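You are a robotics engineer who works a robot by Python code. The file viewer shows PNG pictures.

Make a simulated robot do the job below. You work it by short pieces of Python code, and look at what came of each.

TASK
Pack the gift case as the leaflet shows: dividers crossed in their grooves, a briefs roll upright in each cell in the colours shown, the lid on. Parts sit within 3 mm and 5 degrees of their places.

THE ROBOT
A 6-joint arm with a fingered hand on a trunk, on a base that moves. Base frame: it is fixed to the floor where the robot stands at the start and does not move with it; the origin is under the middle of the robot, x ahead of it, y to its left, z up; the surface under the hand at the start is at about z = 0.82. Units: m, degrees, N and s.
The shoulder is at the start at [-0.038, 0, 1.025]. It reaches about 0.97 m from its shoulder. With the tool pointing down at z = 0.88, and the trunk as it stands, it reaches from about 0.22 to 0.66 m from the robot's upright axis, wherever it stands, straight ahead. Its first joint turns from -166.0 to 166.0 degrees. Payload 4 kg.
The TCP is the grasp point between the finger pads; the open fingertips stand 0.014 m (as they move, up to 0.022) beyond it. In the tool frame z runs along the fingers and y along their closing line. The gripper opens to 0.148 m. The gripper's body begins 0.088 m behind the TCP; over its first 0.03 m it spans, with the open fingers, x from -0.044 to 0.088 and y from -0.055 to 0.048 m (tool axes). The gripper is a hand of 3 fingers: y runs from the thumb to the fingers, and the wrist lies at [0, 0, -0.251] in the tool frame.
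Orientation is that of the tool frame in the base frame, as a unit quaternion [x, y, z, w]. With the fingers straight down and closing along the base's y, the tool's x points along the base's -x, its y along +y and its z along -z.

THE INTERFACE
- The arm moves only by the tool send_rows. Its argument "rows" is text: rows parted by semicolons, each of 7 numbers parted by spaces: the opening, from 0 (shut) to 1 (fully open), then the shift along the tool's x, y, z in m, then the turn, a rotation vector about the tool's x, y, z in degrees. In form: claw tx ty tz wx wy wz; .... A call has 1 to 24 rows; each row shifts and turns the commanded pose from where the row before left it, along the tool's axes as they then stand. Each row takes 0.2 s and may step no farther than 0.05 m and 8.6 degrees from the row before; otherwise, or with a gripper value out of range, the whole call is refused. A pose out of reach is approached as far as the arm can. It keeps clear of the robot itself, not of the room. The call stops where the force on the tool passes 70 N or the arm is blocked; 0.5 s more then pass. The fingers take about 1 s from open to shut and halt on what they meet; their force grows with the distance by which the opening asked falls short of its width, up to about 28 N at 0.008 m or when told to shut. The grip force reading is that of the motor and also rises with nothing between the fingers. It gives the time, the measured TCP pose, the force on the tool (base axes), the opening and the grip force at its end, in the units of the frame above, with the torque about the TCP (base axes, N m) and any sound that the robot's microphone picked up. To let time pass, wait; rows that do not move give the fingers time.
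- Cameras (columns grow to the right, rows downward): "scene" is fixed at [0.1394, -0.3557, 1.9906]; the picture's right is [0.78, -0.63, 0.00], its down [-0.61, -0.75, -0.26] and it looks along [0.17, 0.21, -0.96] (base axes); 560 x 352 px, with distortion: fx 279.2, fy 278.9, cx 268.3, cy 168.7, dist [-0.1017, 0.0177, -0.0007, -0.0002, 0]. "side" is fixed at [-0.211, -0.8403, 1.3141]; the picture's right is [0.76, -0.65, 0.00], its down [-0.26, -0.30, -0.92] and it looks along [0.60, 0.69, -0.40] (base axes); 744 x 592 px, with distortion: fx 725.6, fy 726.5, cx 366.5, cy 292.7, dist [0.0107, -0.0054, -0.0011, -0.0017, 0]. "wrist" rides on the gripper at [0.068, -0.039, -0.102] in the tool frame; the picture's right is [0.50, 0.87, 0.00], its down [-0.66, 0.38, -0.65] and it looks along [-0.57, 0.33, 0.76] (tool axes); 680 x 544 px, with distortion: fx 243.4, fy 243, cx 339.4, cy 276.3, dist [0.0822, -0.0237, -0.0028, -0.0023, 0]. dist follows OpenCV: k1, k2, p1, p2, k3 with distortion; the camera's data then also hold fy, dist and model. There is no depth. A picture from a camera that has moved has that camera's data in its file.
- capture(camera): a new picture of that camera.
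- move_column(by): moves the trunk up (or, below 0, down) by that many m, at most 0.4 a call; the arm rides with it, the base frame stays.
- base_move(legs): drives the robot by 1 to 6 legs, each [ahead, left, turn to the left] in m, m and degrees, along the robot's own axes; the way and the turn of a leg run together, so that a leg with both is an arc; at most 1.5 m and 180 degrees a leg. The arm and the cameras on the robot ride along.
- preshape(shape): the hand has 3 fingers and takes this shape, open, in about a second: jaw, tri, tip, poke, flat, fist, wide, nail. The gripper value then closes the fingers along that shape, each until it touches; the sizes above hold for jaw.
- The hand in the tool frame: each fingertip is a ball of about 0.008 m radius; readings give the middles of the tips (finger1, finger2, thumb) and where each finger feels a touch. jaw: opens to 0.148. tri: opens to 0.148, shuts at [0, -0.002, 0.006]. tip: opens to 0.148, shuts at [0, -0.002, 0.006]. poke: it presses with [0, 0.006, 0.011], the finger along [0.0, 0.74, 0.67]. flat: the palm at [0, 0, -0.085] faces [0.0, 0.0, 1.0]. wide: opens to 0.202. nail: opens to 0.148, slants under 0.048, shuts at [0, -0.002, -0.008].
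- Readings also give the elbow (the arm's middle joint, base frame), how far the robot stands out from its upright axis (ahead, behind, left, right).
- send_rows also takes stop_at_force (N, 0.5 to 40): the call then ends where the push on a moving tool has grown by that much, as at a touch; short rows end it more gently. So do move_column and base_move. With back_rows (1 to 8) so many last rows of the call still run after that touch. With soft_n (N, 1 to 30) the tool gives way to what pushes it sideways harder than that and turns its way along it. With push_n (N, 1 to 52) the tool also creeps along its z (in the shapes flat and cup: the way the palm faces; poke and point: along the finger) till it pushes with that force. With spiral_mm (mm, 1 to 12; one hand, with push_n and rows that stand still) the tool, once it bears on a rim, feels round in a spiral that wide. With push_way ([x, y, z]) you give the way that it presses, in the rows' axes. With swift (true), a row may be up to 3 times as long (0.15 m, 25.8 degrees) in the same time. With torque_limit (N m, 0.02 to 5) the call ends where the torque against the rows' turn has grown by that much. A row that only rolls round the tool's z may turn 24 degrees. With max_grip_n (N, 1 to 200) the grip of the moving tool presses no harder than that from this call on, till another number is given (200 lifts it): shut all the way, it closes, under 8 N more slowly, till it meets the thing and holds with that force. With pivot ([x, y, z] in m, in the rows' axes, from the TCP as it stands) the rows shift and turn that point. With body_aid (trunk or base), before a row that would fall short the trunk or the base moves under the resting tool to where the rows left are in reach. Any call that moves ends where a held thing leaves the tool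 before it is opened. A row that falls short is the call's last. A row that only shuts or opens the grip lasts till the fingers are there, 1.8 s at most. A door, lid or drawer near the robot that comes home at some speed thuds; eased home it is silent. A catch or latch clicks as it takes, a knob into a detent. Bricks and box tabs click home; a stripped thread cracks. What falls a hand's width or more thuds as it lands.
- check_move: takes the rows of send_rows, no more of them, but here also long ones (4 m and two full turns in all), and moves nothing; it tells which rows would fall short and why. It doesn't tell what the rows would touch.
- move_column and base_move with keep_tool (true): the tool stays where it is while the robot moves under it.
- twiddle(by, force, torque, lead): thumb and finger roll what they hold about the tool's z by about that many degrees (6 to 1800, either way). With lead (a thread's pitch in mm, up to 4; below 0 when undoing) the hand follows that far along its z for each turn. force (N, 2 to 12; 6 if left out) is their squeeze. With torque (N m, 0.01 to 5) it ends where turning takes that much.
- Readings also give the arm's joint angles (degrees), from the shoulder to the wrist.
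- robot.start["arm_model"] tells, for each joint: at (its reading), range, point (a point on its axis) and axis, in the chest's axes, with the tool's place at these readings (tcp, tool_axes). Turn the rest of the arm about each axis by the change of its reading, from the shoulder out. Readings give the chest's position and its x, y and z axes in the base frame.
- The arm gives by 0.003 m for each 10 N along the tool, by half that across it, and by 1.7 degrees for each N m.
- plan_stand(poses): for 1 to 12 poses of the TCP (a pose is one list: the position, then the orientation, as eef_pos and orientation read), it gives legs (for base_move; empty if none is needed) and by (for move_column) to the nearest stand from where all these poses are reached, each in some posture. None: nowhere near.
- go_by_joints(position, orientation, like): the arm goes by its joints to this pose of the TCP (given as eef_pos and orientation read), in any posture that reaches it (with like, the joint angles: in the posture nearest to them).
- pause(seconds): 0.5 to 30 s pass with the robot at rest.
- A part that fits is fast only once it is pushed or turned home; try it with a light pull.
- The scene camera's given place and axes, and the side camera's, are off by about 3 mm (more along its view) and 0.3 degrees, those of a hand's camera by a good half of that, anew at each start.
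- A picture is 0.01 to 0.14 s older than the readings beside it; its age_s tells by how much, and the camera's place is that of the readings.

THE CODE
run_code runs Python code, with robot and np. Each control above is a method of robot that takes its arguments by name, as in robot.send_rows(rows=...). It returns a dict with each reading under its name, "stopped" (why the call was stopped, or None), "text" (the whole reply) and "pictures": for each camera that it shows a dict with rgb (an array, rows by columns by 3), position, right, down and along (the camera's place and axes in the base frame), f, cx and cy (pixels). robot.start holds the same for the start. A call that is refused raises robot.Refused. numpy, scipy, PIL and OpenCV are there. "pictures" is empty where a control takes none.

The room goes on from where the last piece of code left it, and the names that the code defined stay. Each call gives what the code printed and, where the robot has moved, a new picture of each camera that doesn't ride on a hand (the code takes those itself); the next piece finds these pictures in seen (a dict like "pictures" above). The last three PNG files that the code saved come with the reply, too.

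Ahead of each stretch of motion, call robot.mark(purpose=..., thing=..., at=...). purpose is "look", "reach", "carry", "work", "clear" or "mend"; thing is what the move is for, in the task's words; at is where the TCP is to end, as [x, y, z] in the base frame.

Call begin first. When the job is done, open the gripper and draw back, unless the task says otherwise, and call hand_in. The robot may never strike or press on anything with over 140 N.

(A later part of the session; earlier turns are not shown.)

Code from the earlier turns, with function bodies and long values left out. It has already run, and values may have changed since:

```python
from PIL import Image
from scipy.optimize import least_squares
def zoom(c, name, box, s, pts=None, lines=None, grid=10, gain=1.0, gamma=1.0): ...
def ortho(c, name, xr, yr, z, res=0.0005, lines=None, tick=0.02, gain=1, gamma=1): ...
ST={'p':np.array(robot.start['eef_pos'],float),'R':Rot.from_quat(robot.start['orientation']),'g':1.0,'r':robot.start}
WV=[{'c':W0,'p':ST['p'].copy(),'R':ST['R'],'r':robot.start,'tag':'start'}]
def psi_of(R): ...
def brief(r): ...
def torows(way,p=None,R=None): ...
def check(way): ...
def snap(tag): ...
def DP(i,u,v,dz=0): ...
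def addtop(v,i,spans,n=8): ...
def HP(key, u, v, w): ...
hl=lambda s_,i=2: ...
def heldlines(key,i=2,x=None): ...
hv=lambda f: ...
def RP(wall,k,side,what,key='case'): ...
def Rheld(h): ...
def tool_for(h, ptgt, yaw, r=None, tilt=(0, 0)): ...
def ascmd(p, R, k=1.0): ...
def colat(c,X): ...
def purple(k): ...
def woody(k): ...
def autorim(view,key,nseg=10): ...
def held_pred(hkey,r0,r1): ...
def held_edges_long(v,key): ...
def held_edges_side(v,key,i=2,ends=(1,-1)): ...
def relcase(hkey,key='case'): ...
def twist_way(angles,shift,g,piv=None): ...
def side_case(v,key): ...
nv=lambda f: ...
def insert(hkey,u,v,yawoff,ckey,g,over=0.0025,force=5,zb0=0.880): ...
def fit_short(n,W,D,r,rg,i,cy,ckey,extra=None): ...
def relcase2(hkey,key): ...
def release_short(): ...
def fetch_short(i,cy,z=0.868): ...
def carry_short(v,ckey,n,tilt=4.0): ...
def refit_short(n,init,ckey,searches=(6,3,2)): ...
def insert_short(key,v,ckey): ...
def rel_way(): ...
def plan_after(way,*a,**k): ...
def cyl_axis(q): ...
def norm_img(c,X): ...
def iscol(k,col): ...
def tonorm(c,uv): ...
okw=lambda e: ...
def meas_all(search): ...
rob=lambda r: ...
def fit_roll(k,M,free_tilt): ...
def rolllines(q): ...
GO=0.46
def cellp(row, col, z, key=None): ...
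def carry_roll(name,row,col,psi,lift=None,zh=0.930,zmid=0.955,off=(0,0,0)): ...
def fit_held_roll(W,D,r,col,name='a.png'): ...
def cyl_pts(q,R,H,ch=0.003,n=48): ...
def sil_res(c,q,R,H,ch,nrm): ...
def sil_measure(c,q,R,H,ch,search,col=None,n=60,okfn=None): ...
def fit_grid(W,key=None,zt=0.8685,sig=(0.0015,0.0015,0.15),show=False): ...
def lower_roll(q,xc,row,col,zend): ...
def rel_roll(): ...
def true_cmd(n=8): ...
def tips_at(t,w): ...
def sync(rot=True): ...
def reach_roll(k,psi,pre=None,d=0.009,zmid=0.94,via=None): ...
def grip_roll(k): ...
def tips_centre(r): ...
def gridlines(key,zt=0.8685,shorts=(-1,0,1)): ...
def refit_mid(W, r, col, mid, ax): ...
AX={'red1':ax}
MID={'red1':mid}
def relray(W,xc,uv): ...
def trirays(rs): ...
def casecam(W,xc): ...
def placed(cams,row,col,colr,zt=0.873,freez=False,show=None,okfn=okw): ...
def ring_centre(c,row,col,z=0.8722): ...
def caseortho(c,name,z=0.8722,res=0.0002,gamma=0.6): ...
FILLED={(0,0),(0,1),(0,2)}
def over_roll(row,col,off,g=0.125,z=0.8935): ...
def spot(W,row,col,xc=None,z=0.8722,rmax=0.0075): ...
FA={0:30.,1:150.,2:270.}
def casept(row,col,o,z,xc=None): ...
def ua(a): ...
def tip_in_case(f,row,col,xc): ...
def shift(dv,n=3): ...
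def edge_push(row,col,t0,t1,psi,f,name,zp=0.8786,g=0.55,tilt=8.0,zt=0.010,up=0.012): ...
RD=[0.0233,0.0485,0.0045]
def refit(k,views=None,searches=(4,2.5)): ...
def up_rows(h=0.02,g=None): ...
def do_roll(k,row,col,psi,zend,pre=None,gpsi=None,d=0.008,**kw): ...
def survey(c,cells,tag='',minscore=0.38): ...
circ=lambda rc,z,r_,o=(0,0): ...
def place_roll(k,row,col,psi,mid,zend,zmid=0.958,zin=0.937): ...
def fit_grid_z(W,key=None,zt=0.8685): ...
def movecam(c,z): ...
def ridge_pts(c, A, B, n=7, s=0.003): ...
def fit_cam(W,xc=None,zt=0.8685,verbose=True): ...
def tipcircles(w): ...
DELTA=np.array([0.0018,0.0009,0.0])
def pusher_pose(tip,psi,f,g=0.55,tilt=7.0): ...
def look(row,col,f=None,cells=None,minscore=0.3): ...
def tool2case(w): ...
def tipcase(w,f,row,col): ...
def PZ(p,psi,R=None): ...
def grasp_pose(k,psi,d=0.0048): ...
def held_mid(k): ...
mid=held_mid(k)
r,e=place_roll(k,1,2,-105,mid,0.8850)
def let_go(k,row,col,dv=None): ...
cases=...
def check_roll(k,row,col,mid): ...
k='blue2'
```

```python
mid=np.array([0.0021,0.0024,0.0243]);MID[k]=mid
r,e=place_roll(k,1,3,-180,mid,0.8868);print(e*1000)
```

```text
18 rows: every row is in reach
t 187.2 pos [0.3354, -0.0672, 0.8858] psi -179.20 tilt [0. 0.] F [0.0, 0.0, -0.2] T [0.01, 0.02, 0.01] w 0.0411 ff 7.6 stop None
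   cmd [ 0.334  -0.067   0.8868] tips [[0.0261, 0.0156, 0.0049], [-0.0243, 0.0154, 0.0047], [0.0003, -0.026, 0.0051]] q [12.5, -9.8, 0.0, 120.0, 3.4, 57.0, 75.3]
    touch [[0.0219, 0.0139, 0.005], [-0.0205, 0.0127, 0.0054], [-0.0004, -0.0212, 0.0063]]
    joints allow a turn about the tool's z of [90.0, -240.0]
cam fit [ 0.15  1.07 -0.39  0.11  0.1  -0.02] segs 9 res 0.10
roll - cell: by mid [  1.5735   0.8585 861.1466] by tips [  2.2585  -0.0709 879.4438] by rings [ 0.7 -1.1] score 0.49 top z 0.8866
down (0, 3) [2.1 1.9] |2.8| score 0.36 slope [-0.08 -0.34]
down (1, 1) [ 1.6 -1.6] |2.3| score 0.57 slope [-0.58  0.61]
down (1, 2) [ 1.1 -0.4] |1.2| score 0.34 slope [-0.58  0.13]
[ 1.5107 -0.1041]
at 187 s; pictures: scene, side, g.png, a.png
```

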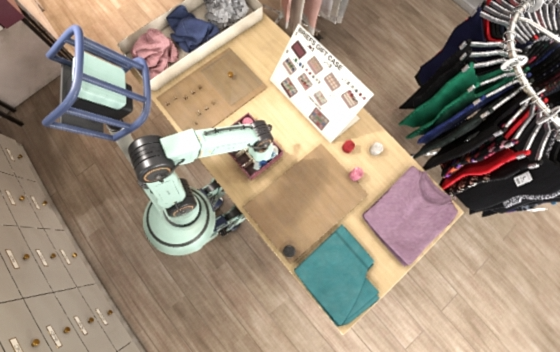

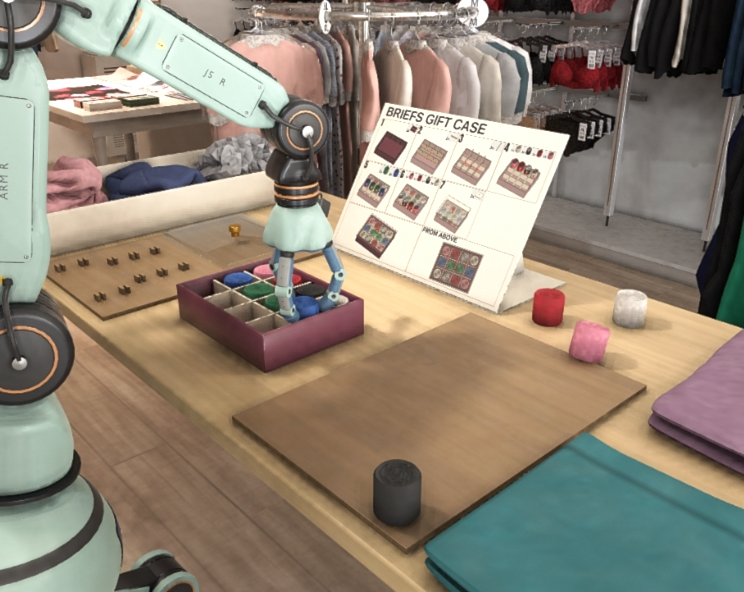

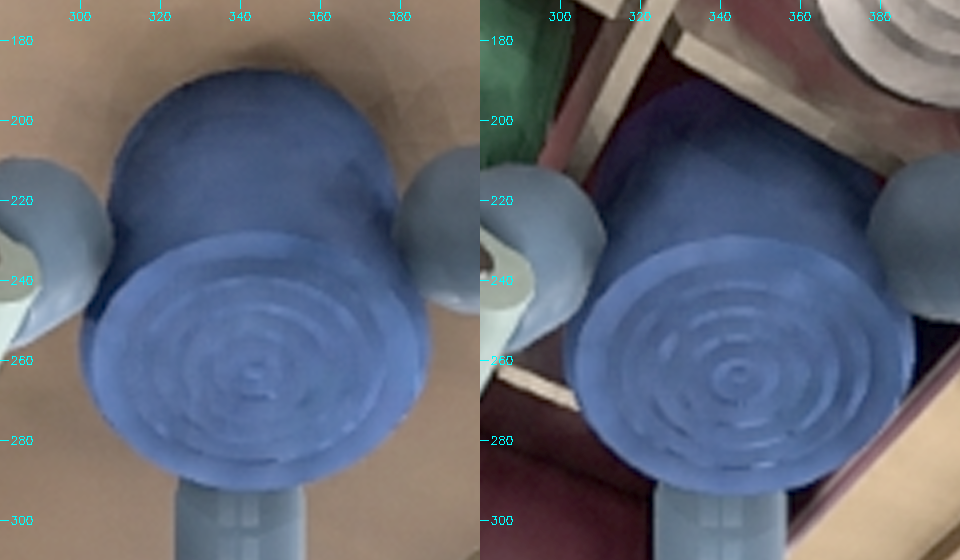

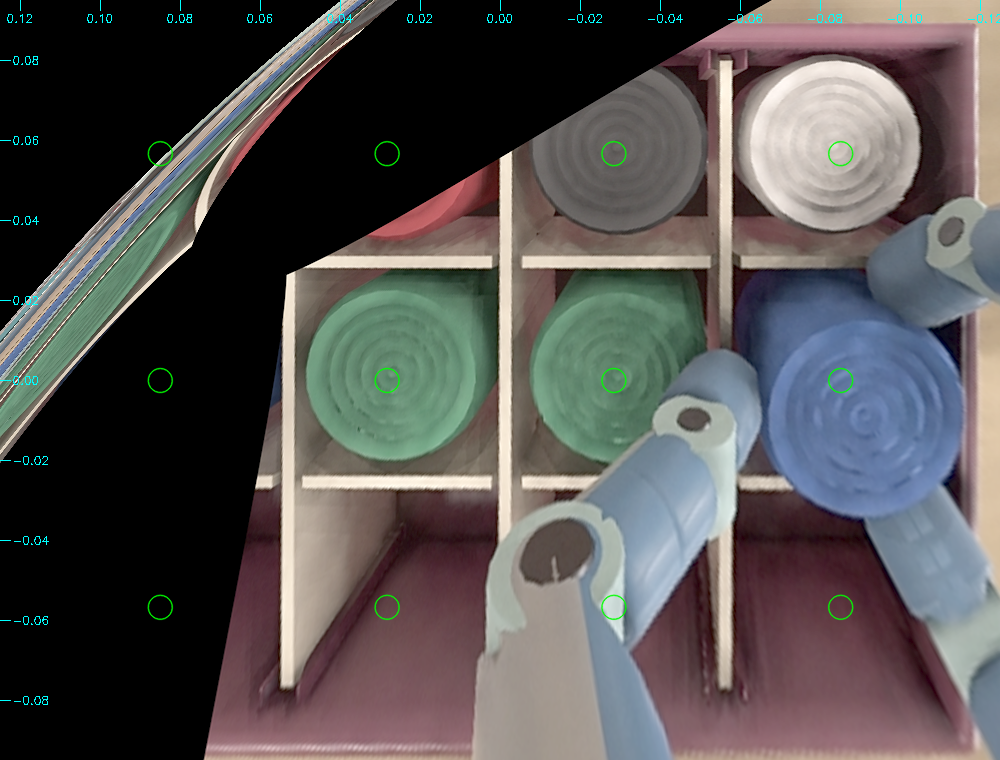

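```python
let_go(k,1,3,(-0.0013,0.0003,0));brief(ST['r'])
LAST={(0,0):41,(0,1):41,(0,2):41,(0,3):41,(1,0):50,(1,1):49,(1,2):55,(1,3):len(WV)-1}
RC={}
def ringobs(i,rc):
    if (i,rc) not in RC:
        c=WV[i]['cc'];X=np.array([(1-rc[0])*0.0567,(1.5-rc[1])*0.0567,0.8715]);v=X-c['position']
        if v@c['along']/np.linalg.norm(v)<0.6 or np.hypot(*v[:2])/-v[2]>1.3: RC[i,rc]=None
        else:
            o,s=ring_centre(c,*rc,z=0.8715);d=np.r_[X[:2]+o,X[2]]-c['position'];RC[i,rc]=(o*1000,float(s),d[:2]/-d[2])
    return RC[i,rc]
def tri_rolls(cells=None,verbose=True):
    out={}
    for rc in cells or sorted(FILLED):
        ob=[(i,)+ringobs(i,rc) for i in range(LAST[rc],len(WV)) if 'cc' in WV[i] and ringobs(i,rc) is not None and ringobs(i,rc)[1]>0.33]
        if not ob: print(rc,'no view');continue
        f=lambda u:np.r_[np.concatenate([(u[:2]+sl*u[2]-o)/(0.5*np.hypot(1,np.hypot(*sl))) for i,o,s,sl in ob]),u[2]/1.2]
        o=least_squares(f,np.zeros(3),loss='soft_l1');out[rc]=o.x
        print(rc,'xy',np.round(o.x[:2],1),'|%.1f|'%np.hypot(*o.x[:2]),'z %.4f'%(0.8715+o.x[2]/1000),'n',len(ob))
        if verbose:
            for i,oo,s,sl in ob: print('     ',i,np.round(oo,1),'%.2f'%s,np.round(sl,2),'res',np.round(oo-o.x[:2]-sl*o.x[2],1))
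    return out
tri_rolls()
```

```text
cam fit [-0.06  1.56 -0.82  0.25 -0.    0.02] segs 12 res 0.16
free (0, 3) [1.7 1.8] |2.5| score 0.46 slope [-0.05 -0.3 ]
free (1, 1) [ 1.4 -1.6] |2.1| score 0.60 slope [-0.48  0.53]
free (1, 2) [0.5 2.8] |2.8| score 0.35 slope [-0.49  0.14]
free (1, 3) [-1.2 -2.2] |2.5| score 0.31 slope [-0.5  -0.33]
t 189.3 pos [0.3325, -0.0672, 0.9038] psi -179.20 tilt [0. 0.] F [-0.4, 0.8, 0.1] T [0.0, -0.03, 0.01] w 0.0743 ff 0.0 stop None
   cmd [ 0.3327 -0.0667  0.9028] tips [[0.0389, 0.0222, 0.006], [-0.0389, 0.0218, 0.0056], [-0.0004, -0.0451, 0.0053]] q [12.7, -11.4, 0.0, 118.7, 3.3, 59.9, 75.3]
    joints allow a turn about the tool's z of [90.0, -240.0]
(0, 0) xy [ 0.3 -0.5] |0.5| z 0.8717 n 4
      43 [ 1.2 -1.7] 0.34 [ 0.44 -0.6 ] res [ 0.9 -1.1]
      44 [ 1.2 -0.8] 0.56 [ 0.24 -0.71] res [ 0.9 -0.2]
      48 [-0.4  0.1] 0.48 [ 0.68 -0.16] res [-0.8  0.6]
      49 [-0.4 -0.2] 0.52 [ 0.61 -0.15] res [-0.8  0.3]
(0, 1) xy [-0.   1.4] |1.4| z 0.8717 n 5
      42 [0.4 1.1] 0.44 [ 0.49 -1.12] res [ 0.3 -0.1]
      43 [0.4 1. ] 0.45 [ 0.43 -1.  ] res [ 0.3 -0.2]
      50 [0.5 1.2] 0.40 [ 0.58 -1.12] res [0.4 0. ]
      53 [-0.   1.7] 0.41 [ 0.66 -0.15] res [-0.1  0.3]
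      54 [-0.6  1.2] 0.42 [ 0.58 -0.14] res [-0.7 -0.2]
(0, 2) xy [ 2.  -0.9] |2.2| z 0.8715 n 2
      49 [ 2. -1.] 0.49 [ 0.62 -1.02] res [-0.  -0.1]
      55 [ 2.  -0.9] 0.42 [ 0.08 -0.47] res [0. 0.]
(0, 3) xy [2.  1.7] |2.6| z 0.8720 n 4
      54 [2. 1.] 0.37 [ 0.6  -1.01] res [-0.3 -0.2]
      55 [2.4 0.9] 0.36 [ 0.08 -0.94] res [ 0.4 -0.3]
      57 [2.1 1.7] 0.37 [-0.08 -0.34] res [0.2 0.2]
      58 [1.7 1.6] 0.46 [-0.05 -0.3 ] res [-0.2  0.1]
(1, 0) xy [0.8 0.4] |0.9| z 0.8715 n 1
      50 [0.8 0.4] 0.51 [ 0.08 -0.63] res [-0.  0.]
(1, 1) xy [ 0.9 -0.7] |1.2| z 0.8709 n 7
      49 [ 0.8 -0.6] 0.35 [ 0.18 -0.59] res [ 0.  -0.3]
      50 [ 1.4 -0.2] 0.40 [ 0.09 -1.13] res [ 0.6 -0.2]
      53 [0.7 0.6] 0.46 [ 0.18 -0.16] res [-0.1  1.2]
      54 [ 0.6 -0.1] 0.34 [ 0.16 -0.15] res [-0.2  0.5]
      55 [ 1.4 -1.3] 0.57 [-0.42  0.02] res [ 0.2 -0.6]
      57 [ 1.2 -1.2] 0.57 [-0.58  0.61] res [-0.1 -0.1]
      58 [ 1.1 -1.3] 0.59 [-0.48  0.53] res [-0.1 -0.2]
(1, 2) xy [ 0.9 -0.2] |0.9| z 0.8726 n 3
      55 [ 0.1 -1.3] 0.38 [-0.43 -0.47] res [-0.3 -0.6]
      57 [ 0.7 -0.3] 0.35 [-0.58  0.13] res [ 0.5 -0.2]
      58 [0.2 2.9] 0.35 [-0.49  0.14] res [-0.1  3. ]
(1, 3) no view
at 189 s; pictures: scene, side, a.png
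```

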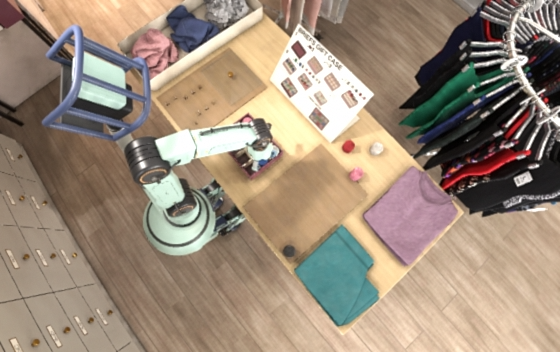

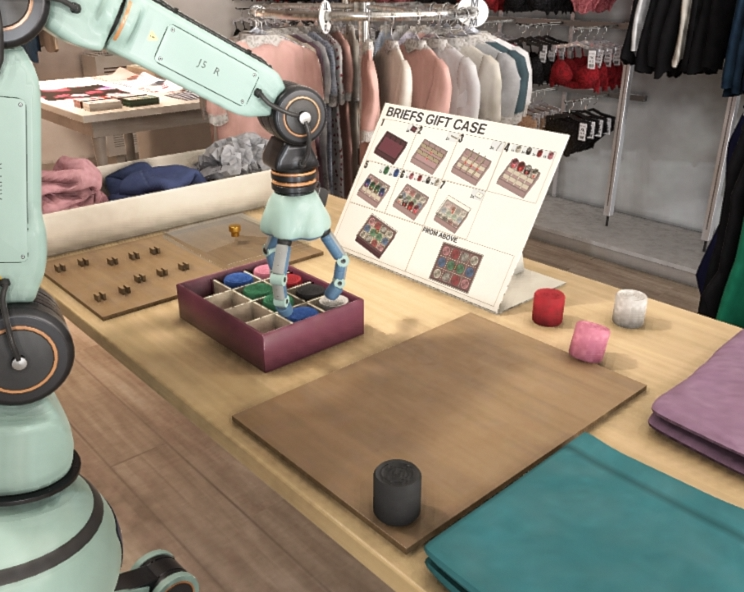

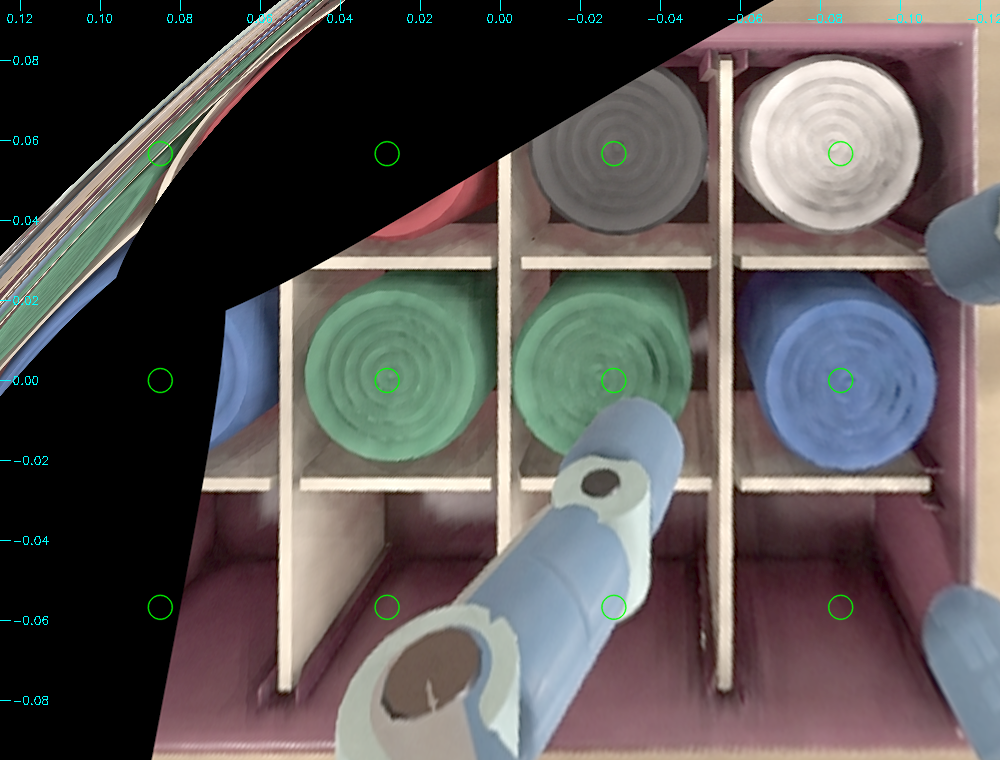

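```python
print(FA)
r=edge_push(0,3,(0.0160,0.0266),(0.0137,0.0226),-188,2,'white',zp=0.8788,tilt=9,up=0.003)
c=look(0,3,2);LAST[0,3]=len(WV)-1
```

```text
{0: 30.0, 1: 150.0, 2: 270.0}
13 rows: every row is in reach
t 191.9 pos [0.3985, -0.0919, 0.8932] psi 172.06 tilt [-1.2  -8.97] F [-0.6, 0.5, -0.2] T [0.02, 0.0, -0.01] w 0.0803 ff 0.2 stop None
   cmd [ 0.398  -0.0914  0.8922] tips [[0.0419, 0.024, 0.0058], [-0.0409, 0.0246, 0.0062], [-0.0002, -0.0482, 0.0061]] q [8.0, -0.9, 0.0, 107.8, -8.3, 60.3, 94.2]
    joints allow a turn about the tool's z of [70.0, -260.0]
cam fit [-0.88  1.48  0.47  0.12 -0.02 -0.07] segs 8 res 0.09
tip [ 13.0313  23.167  880.1638]
 (0, 3) [2.3 1.5] |2.7| score 0.43 slope [-0.7  -0.18]
 (1, 1) [ 2.1 -2.1] |3.0| score 0.38 slope [-1.2   0.79]
 (1, 3) [-2.3 -3.4] |4.1| score 0.41 slope [-1.24 -0.22]
at 192 s; pictures: scene, side, a.png
```

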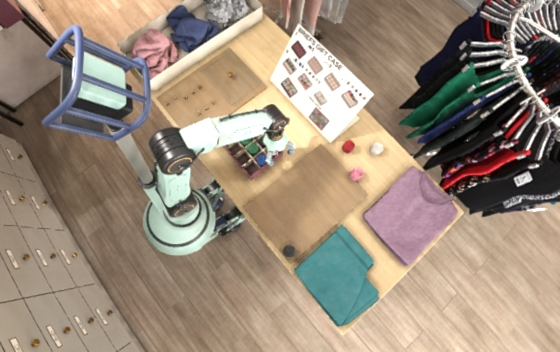

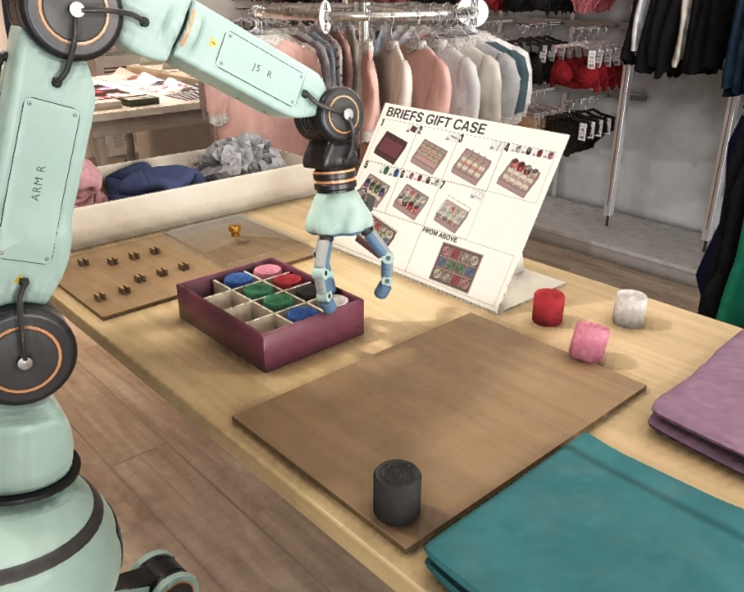

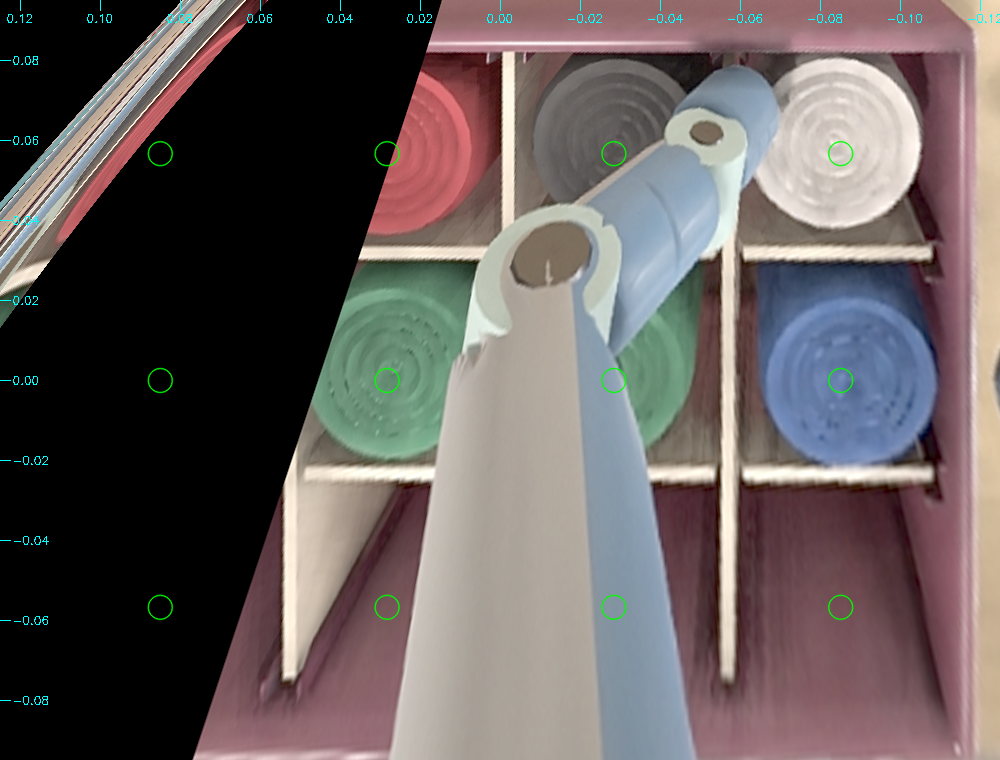

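```python
r=shift((-0.0008,-0.0017,-0.0008),3)
c=look(0,3,2);LAST[0,3]=len(WV)-1
```

```text
t 192.6 pos [0.3966, -0.0935, 0.8933] psi 172.07 tilt [-1.19 -8.85] F [-0.8, 0.2, 0.6] T [0.05, -0.03, -0.01] w 0.08 ff 0.1 stop None
   cmd [ 0.3972 -0.0931  0.8914] tips [[0.0419, 0.024, 0.0058], [-0.0409, 0.0246, 0.0062], [-0.0002, -0.049, 0.0056]] q [8.4, -1.0, 0.0, 108.1, -8.1, 60.1, 93.9]
    touch [None, None, [-0.0015, -0.0457, 0.0108]]
    joints allow a turn about the tool's z of [70.0, -260.0]
cam fit [-0.44  1.08  0.79  0.1  -0.01 -0.07] segs 8 res 0.08
tip [ 11.6762  22.0685 881.0644]
 (0, 2) [ 1.9 -0.8] |2.1| score 0.34 slope [-0.69  0.32]
 (0, 3) [1.6 0.6] |1.7| score 0.39 slope [-0.69 -0.17]
at 193 s; pictures: scene, side, a.png
```

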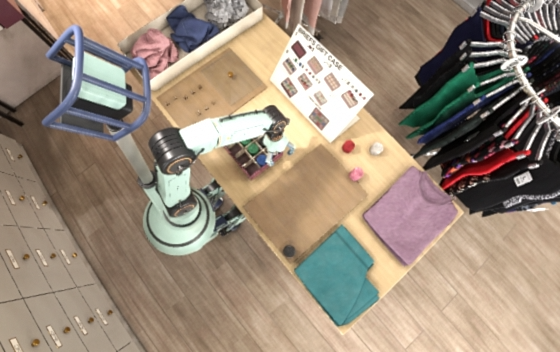

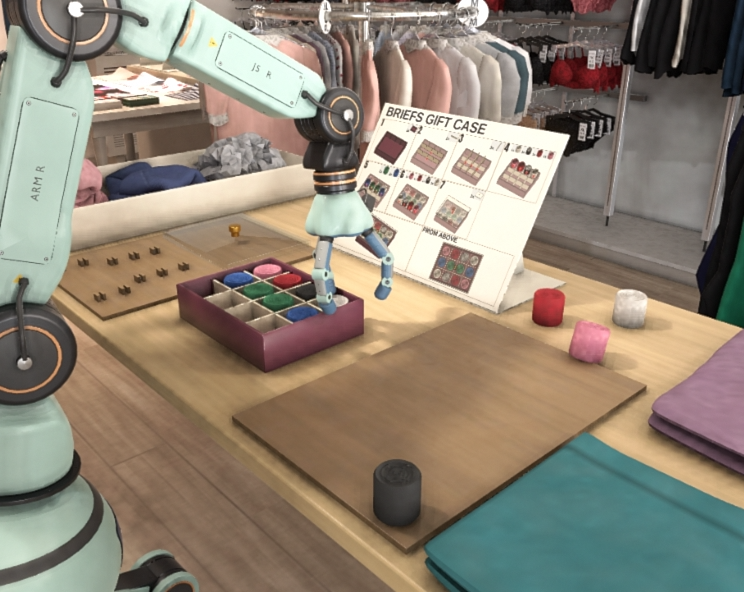

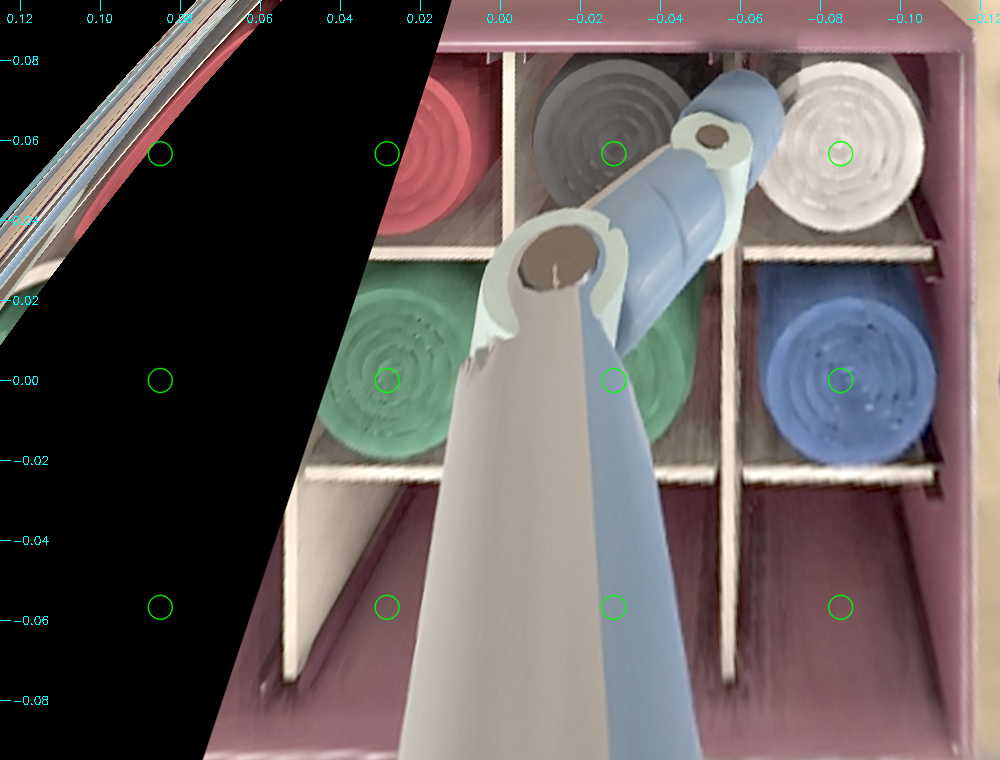

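```python
r=edge_push(1,2,(0.0117,0.0276),(0.0093,0.0220),-190,2,'green',zp=0.8782,tilt=9,up=0.012)
c=look(1,2,2);LAST[1,2]=len(WV)-1
```

```text
14 rows: every row is in reach
t 195.6 pos [0.335, -0.0349, 0.8925] psi 170.33 tilt [-1.53 -8.58] F [-0.1, 0.4, 1.9] T [0.09, -0.01, 0.01] w 0.0801 ff 0.1 stop None
   cmd [ 0.3346 -0.0358  0.8916] tips [[0.0419, 0.024, 0.0058], [-0.0409, 0.0246, 0.0062], [-0.0002, -0.049, 0.0056]] q [-0.4, -10.1, 0.0, 119.6, -10.2, 59.4, 105.5]
    touch [None, None, [-0.0025, -0.0509, 0.014]]
    joints allow a turn about the tool's z of [60.0, -270.0]
cam fit [ 0.64  2.59  0.27 -0.02 -0.2   0.01] segs 11 res 0.17
tip [  9.9279  25.9724 879.6679]
 (0, 2) [ 2.2 -1.1] |2.5| score 0.55 slope [-0.16 -0.17]
 (0, 3) [2.1 0.2] |2.1| score 0.61 slope [-0.16 -0.66]
 (1, 2) [-0.1 -1.1] |1.1| score 0.48 slope [-0.68 -0.17]
 (1, 3) [-0.3 -2.9] |2.9| score 0.35 slope [-0.68 -0.68]
at 196 s; pictures: scene, side, a.png
```

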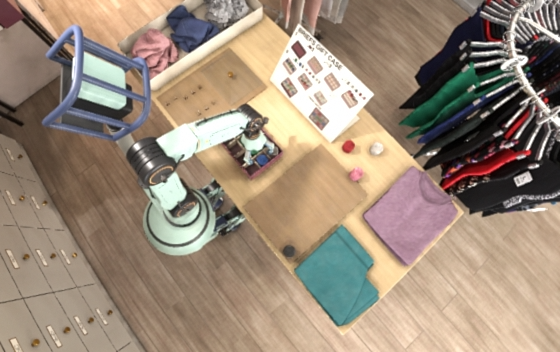

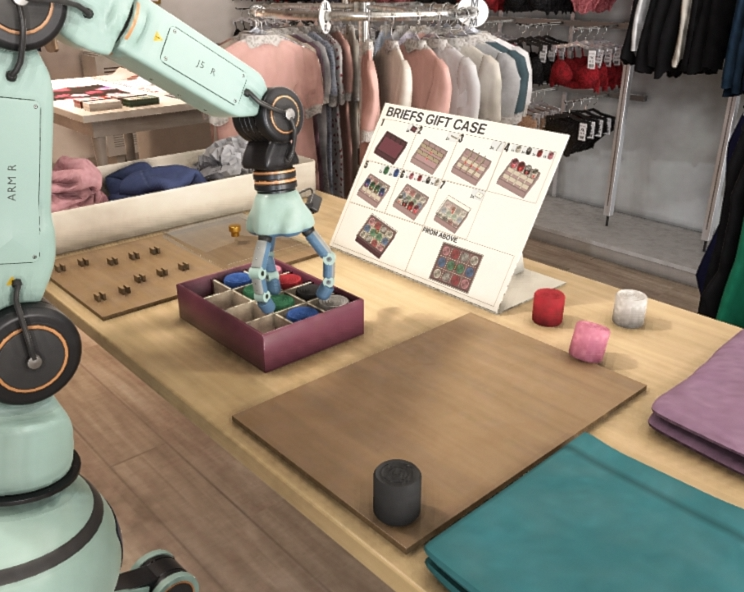

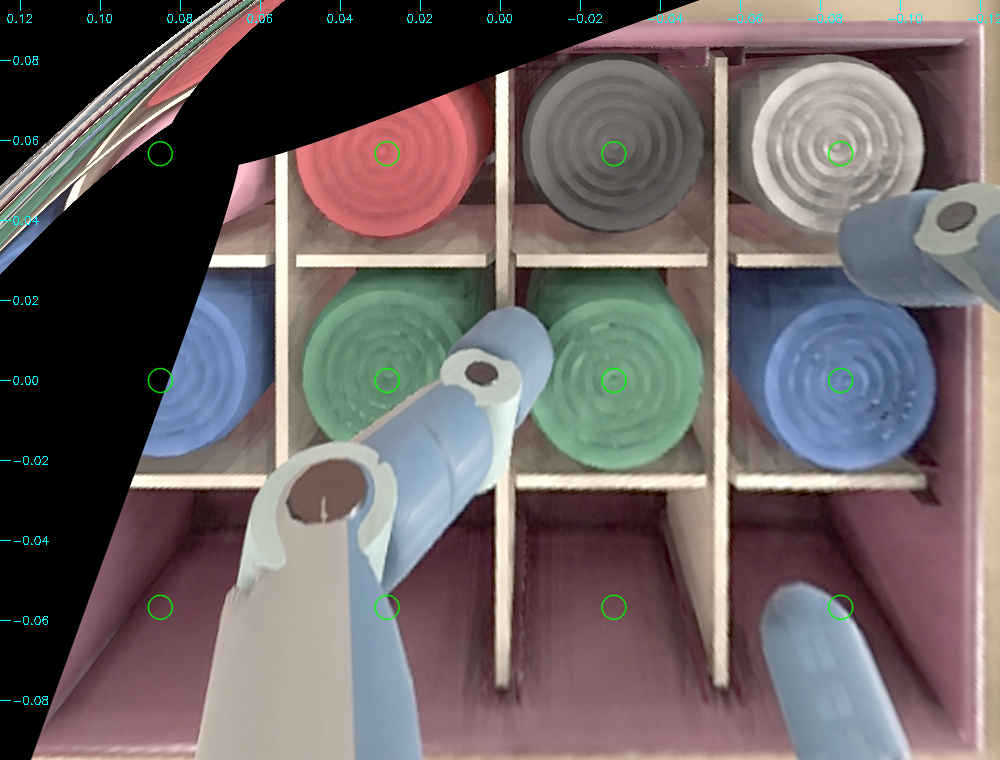

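```python
r=edge_push(1,3,(-0.0272,-0.0168),(-0.0226,-0.0146),-186,1,'blue',zp=0.8786,tilt=9,up=0.012)
c=look(1,3,1);LAST[1,3]=len(WV)-1
```

```text
14 rows: every row is in reach
t 199.2 pos [0.3555, -0.0649, 0.8916] psi 173.50 tilt [7.97 3.57] F [-0.2, 0.2, 0.5] T [-0.03, 0.02, 0.0] w 0.0809 ff 0.1 stop None
   cmd [ 0.3551 -0.064   0.892 ] tips [[0.0419, 0.024, 0.0058], [-0.0425, 0.0246, 0.0059], [0.0, -0.0477, 0.0058]] q [15.6, -11.6, 0.0, 121.8, 11.7, 50.9, 74.3]
    touch [None, [-0.0402, 0.0225, 0.0121], None]
    joints allow a turn about the tool's z of [90.0, -240.0]
cam fit [-0.17  0.16  0.79  0.28 -0.13 -0.06] segs 14 res 0.22
tip [-22.8704 -15.3346 878.7974]
 (0, 1) [ 0.3 -0. ] |0.3| score 0.69 slope [-0.15  0.65]
 (0, 2) [ 1.9 -1.2] |2.2| score 0.41 slope [-0.14  0.21]
 (0, 3) [ 1.5 -0.2] |1.5| score 0.57 slope [-0.14 -0.22]
 (1, 1) [ 1.5 -2. ] |2.5| score 0.51 slope [-0.57  0.63]
at 199 s; pictures: scene, side, a.png
```

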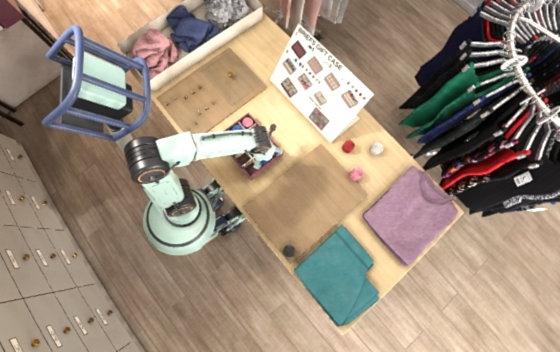

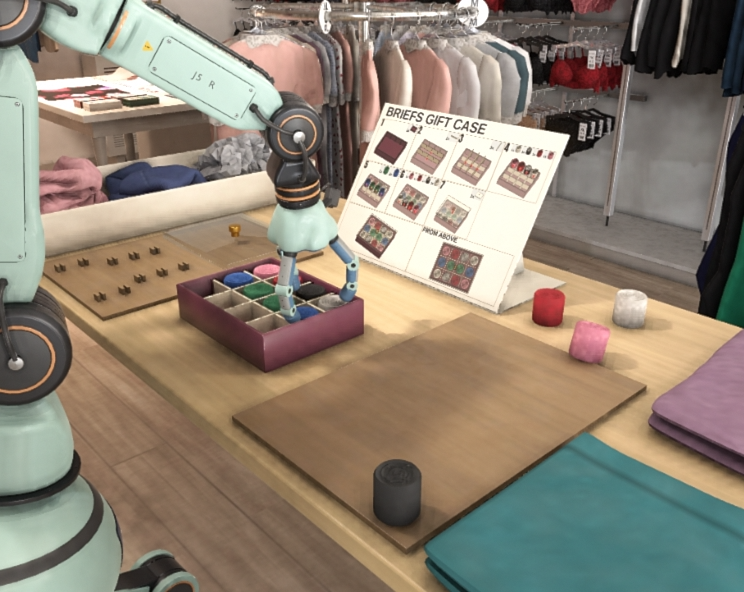

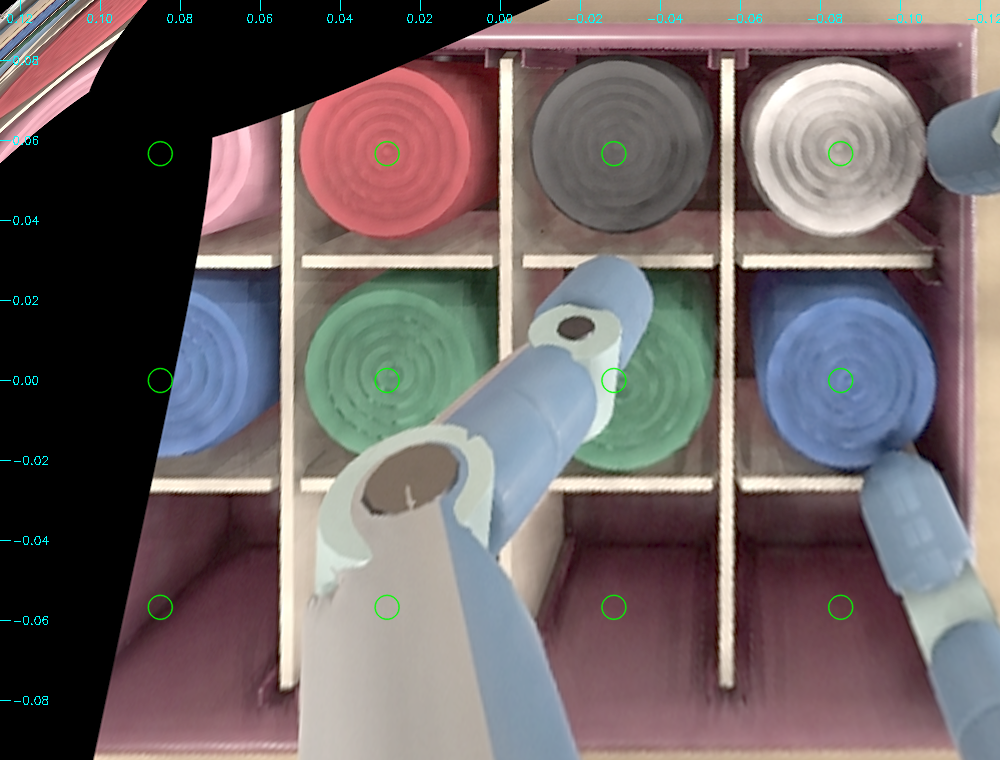

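```python
r=shift((0.0016,0.0016,0),3)
c=look(1,3,1,minscore=0.25);LAST[1,3]=len(WV)-1
L=[[np.array([0+r_*np.cos(t),-1.5*0.0567+r_*np.sin(t),0]) for t in np.linspace(0,6.284,48)] for r_ in(0.003,0.0213)]
ims=[ortho(WV[i]['cc'],None,(-0.035,0.035),(-0.12,-0.05),0.8718,res=0.00015,lines=L,tick=0.01,gamma=0.6) for i in(-3,-2,-1)]
Image.fromarray(np.hstack(ims)).save('b.png')
```

```text
t 200.4 pos [0.3576, -0.0621, 0.8923] psi 173.50 tilt [7.97 3.57] F [-0.9, -0.4, 0.5] T [0.01, 0.04, 0.04] w 0.0808 ff 0.1 stop None
   cmd [ 0.3567 -0.0623  0.892 ] tips [[0.0419, 0.024, 0.0058], [-0.0419, 0.0251, 0.0063], [0.0, -0.0477, 0.0058]] q [15.0, -11.4, 0.0, 121.4, 11.5, 50.9, 75.0]
    joints allow a turn about the tool's z of [90.0, -240.0]
cam fit [-0.64 -0.4   1.02  0.19 -0.08 -0.12] segs 15 res 0.17
tip [-20.6708 -13.5706 879.5317]
 (0, 1) [0.2 0.2] |0.3| score 0.71 slope [-0.17  0.63]
 (0, 2) [ 1.9 -1.3] |2.3| score 0.36 slope [-0.15  0.19]
 (0, 3) [ 1.9 -0.3] |1.9| score 0.58 slope [-0.15 -0.23]
 (1, 1) [ 1.5 -1.9] |2.4| score 0.45 slope [-0.59  0.61]
 (1, 3) [ 2.5 -1.5] |2.9| score 0.28 slope [-0.58 -0.24]
at 200 s; pictures: scene, side, a.png, b.png
```

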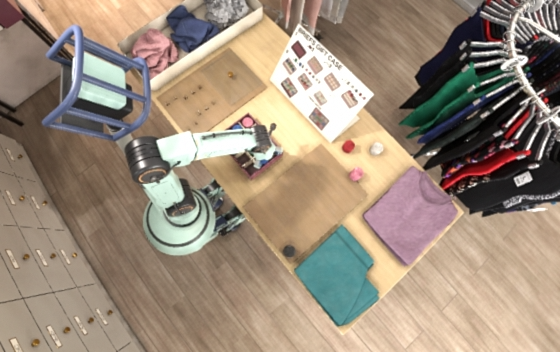

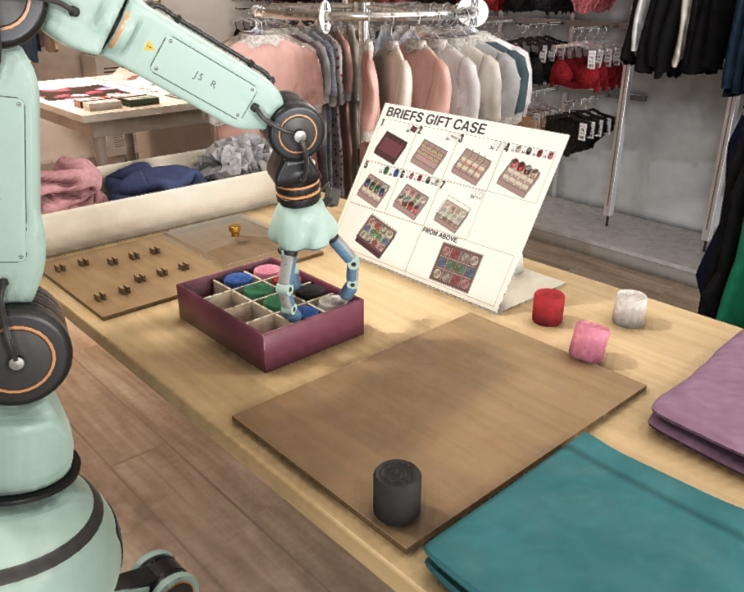

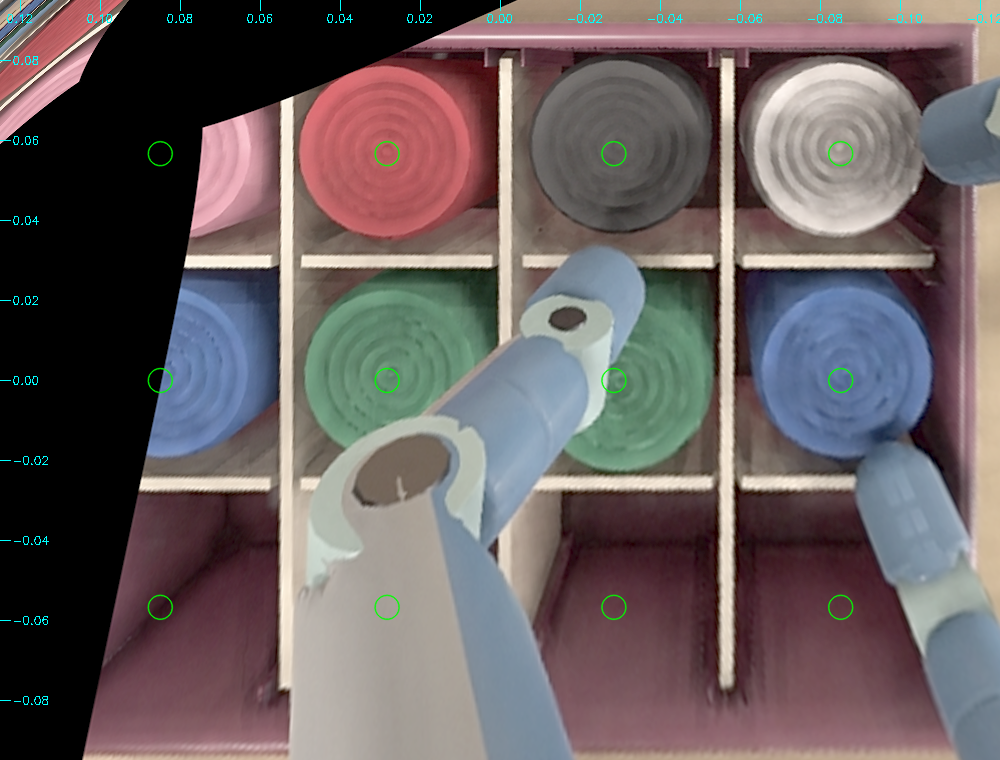

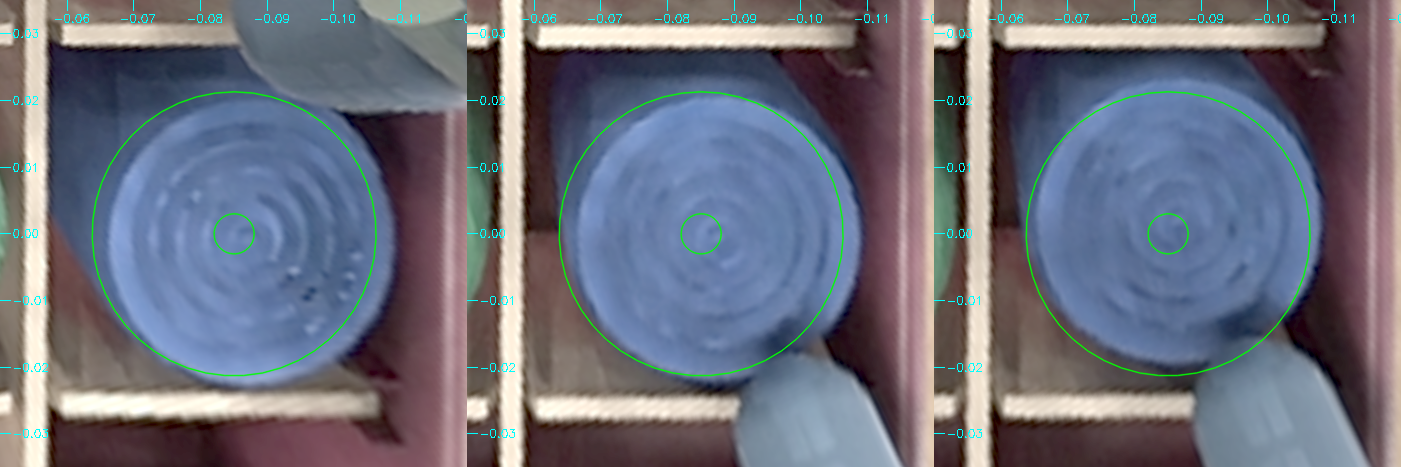

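```python
def held_mid(k):
    MID[k],AX[k]=grip_roll(k);tc=tips_centre(ST['r'])[:2]+DELTA[:2];print('tips centre+delta',tc*1000)
    assert np.hypot(*tc)<0.006
    if np.hypot(*AX[k][:2])<0.035 and np.hypot(*(MID[k][:2]-tc))<0.002: 
        assert MID[k][2]<0.029
        return np.r_[(MID[k][:2]+tc)/2,MID[k][2]]
    print('outline fit not used');return np.r_[tc,0.0245]
k='black2';refit(k)
reach_roll(k,-168,pre=up_rows(0.022),d=0.0048)
mid=held_mid(k)
r,e=place_roll(k,2,1,-150,mid,0.8893);print(e*1000)
```

```text
black2 [ 0.1847 -0.4287  0.8741  0.1295 -0.017 ] {'D0': (44, 0.6), 'S0': (14, 0.7), 'W3': (31, 0.1), 'W4': (34, 0.6), 'W11': (18, 0.1), 'W12': (25, 0.6), 'V27': (20, 0.6), 'V29': (15, 0.5), 'V30': (14, 0.8)}
16 rows: would fall short: row 6, 7, 8, 9, 10, 11, 12, 13 (row 6: the arm would meet the robot's body; short by 0.04 m and 2.0 degrees; another posture of the arm reaches the last pose; with body_aid the robot looks for a place from which the rows are in reach)
Traceback (most recent call last):
  File "code101", line 9, in <module>
    reach_roll(k,-168,pre=up_rows(0.022),d=0.0048)
    ~~~~~~~~~~^^^^^^^^^^^^^^^^^^^^^^^^^^^^^^^^^^^^
  File "code53", line 9, in reach_roll
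    assert check(way)
           ~~~~~^^^^^
AssertionError
at 200 s; pictures: scene, side
```

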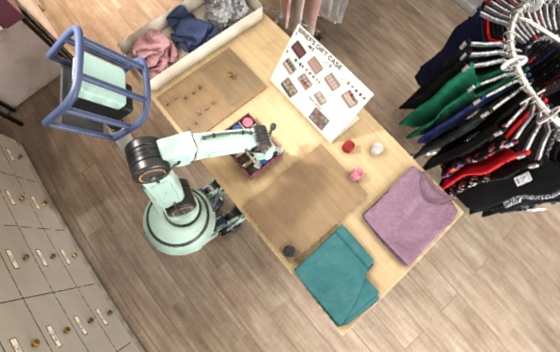

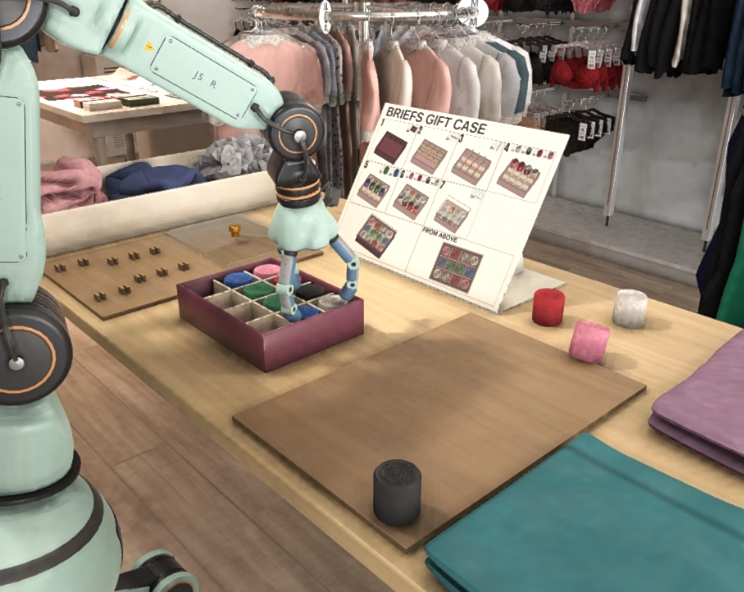

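```python
gp,R,a=grasp_pose(k,-168);pre=up_rows(0.022);p=pre[-1][0]
for via,zm in(([0.38,-0.28],0.94),([0.40,-0.33],0.94),([0.42,-0.36],0.935)):
    way=plan_after(pre,[[p[0]+0.005,p[1]-0.02,zm],via+[zm+0.003],[gp[0],gp[1],zm+0.005],gp+a*0.04,gp],R,GO,rwin=(0.02,0.8),gwin=(0.05,0.6),vmax=0.045,acc=0.3)
    print(via,end=' ');check(way)
print(robot.check_move(rows='; '.join(torows(way)))['text'][:1500])
```

```text
[0.38, -0.28] 17 rows: every row is in reach
[0.4, -0.33] 18 rows: every row is in reach
[0.42, -0.36] 18 rows: every row is in reach
every row is in reach
fingertips at the last pose, as now bent (base frame): [[0.229, -0.443, 0.869], [0.147, -0.462, 0.869], [0.173, -0.382, 0.869]]
at 200 s; pictures: scene, side
```

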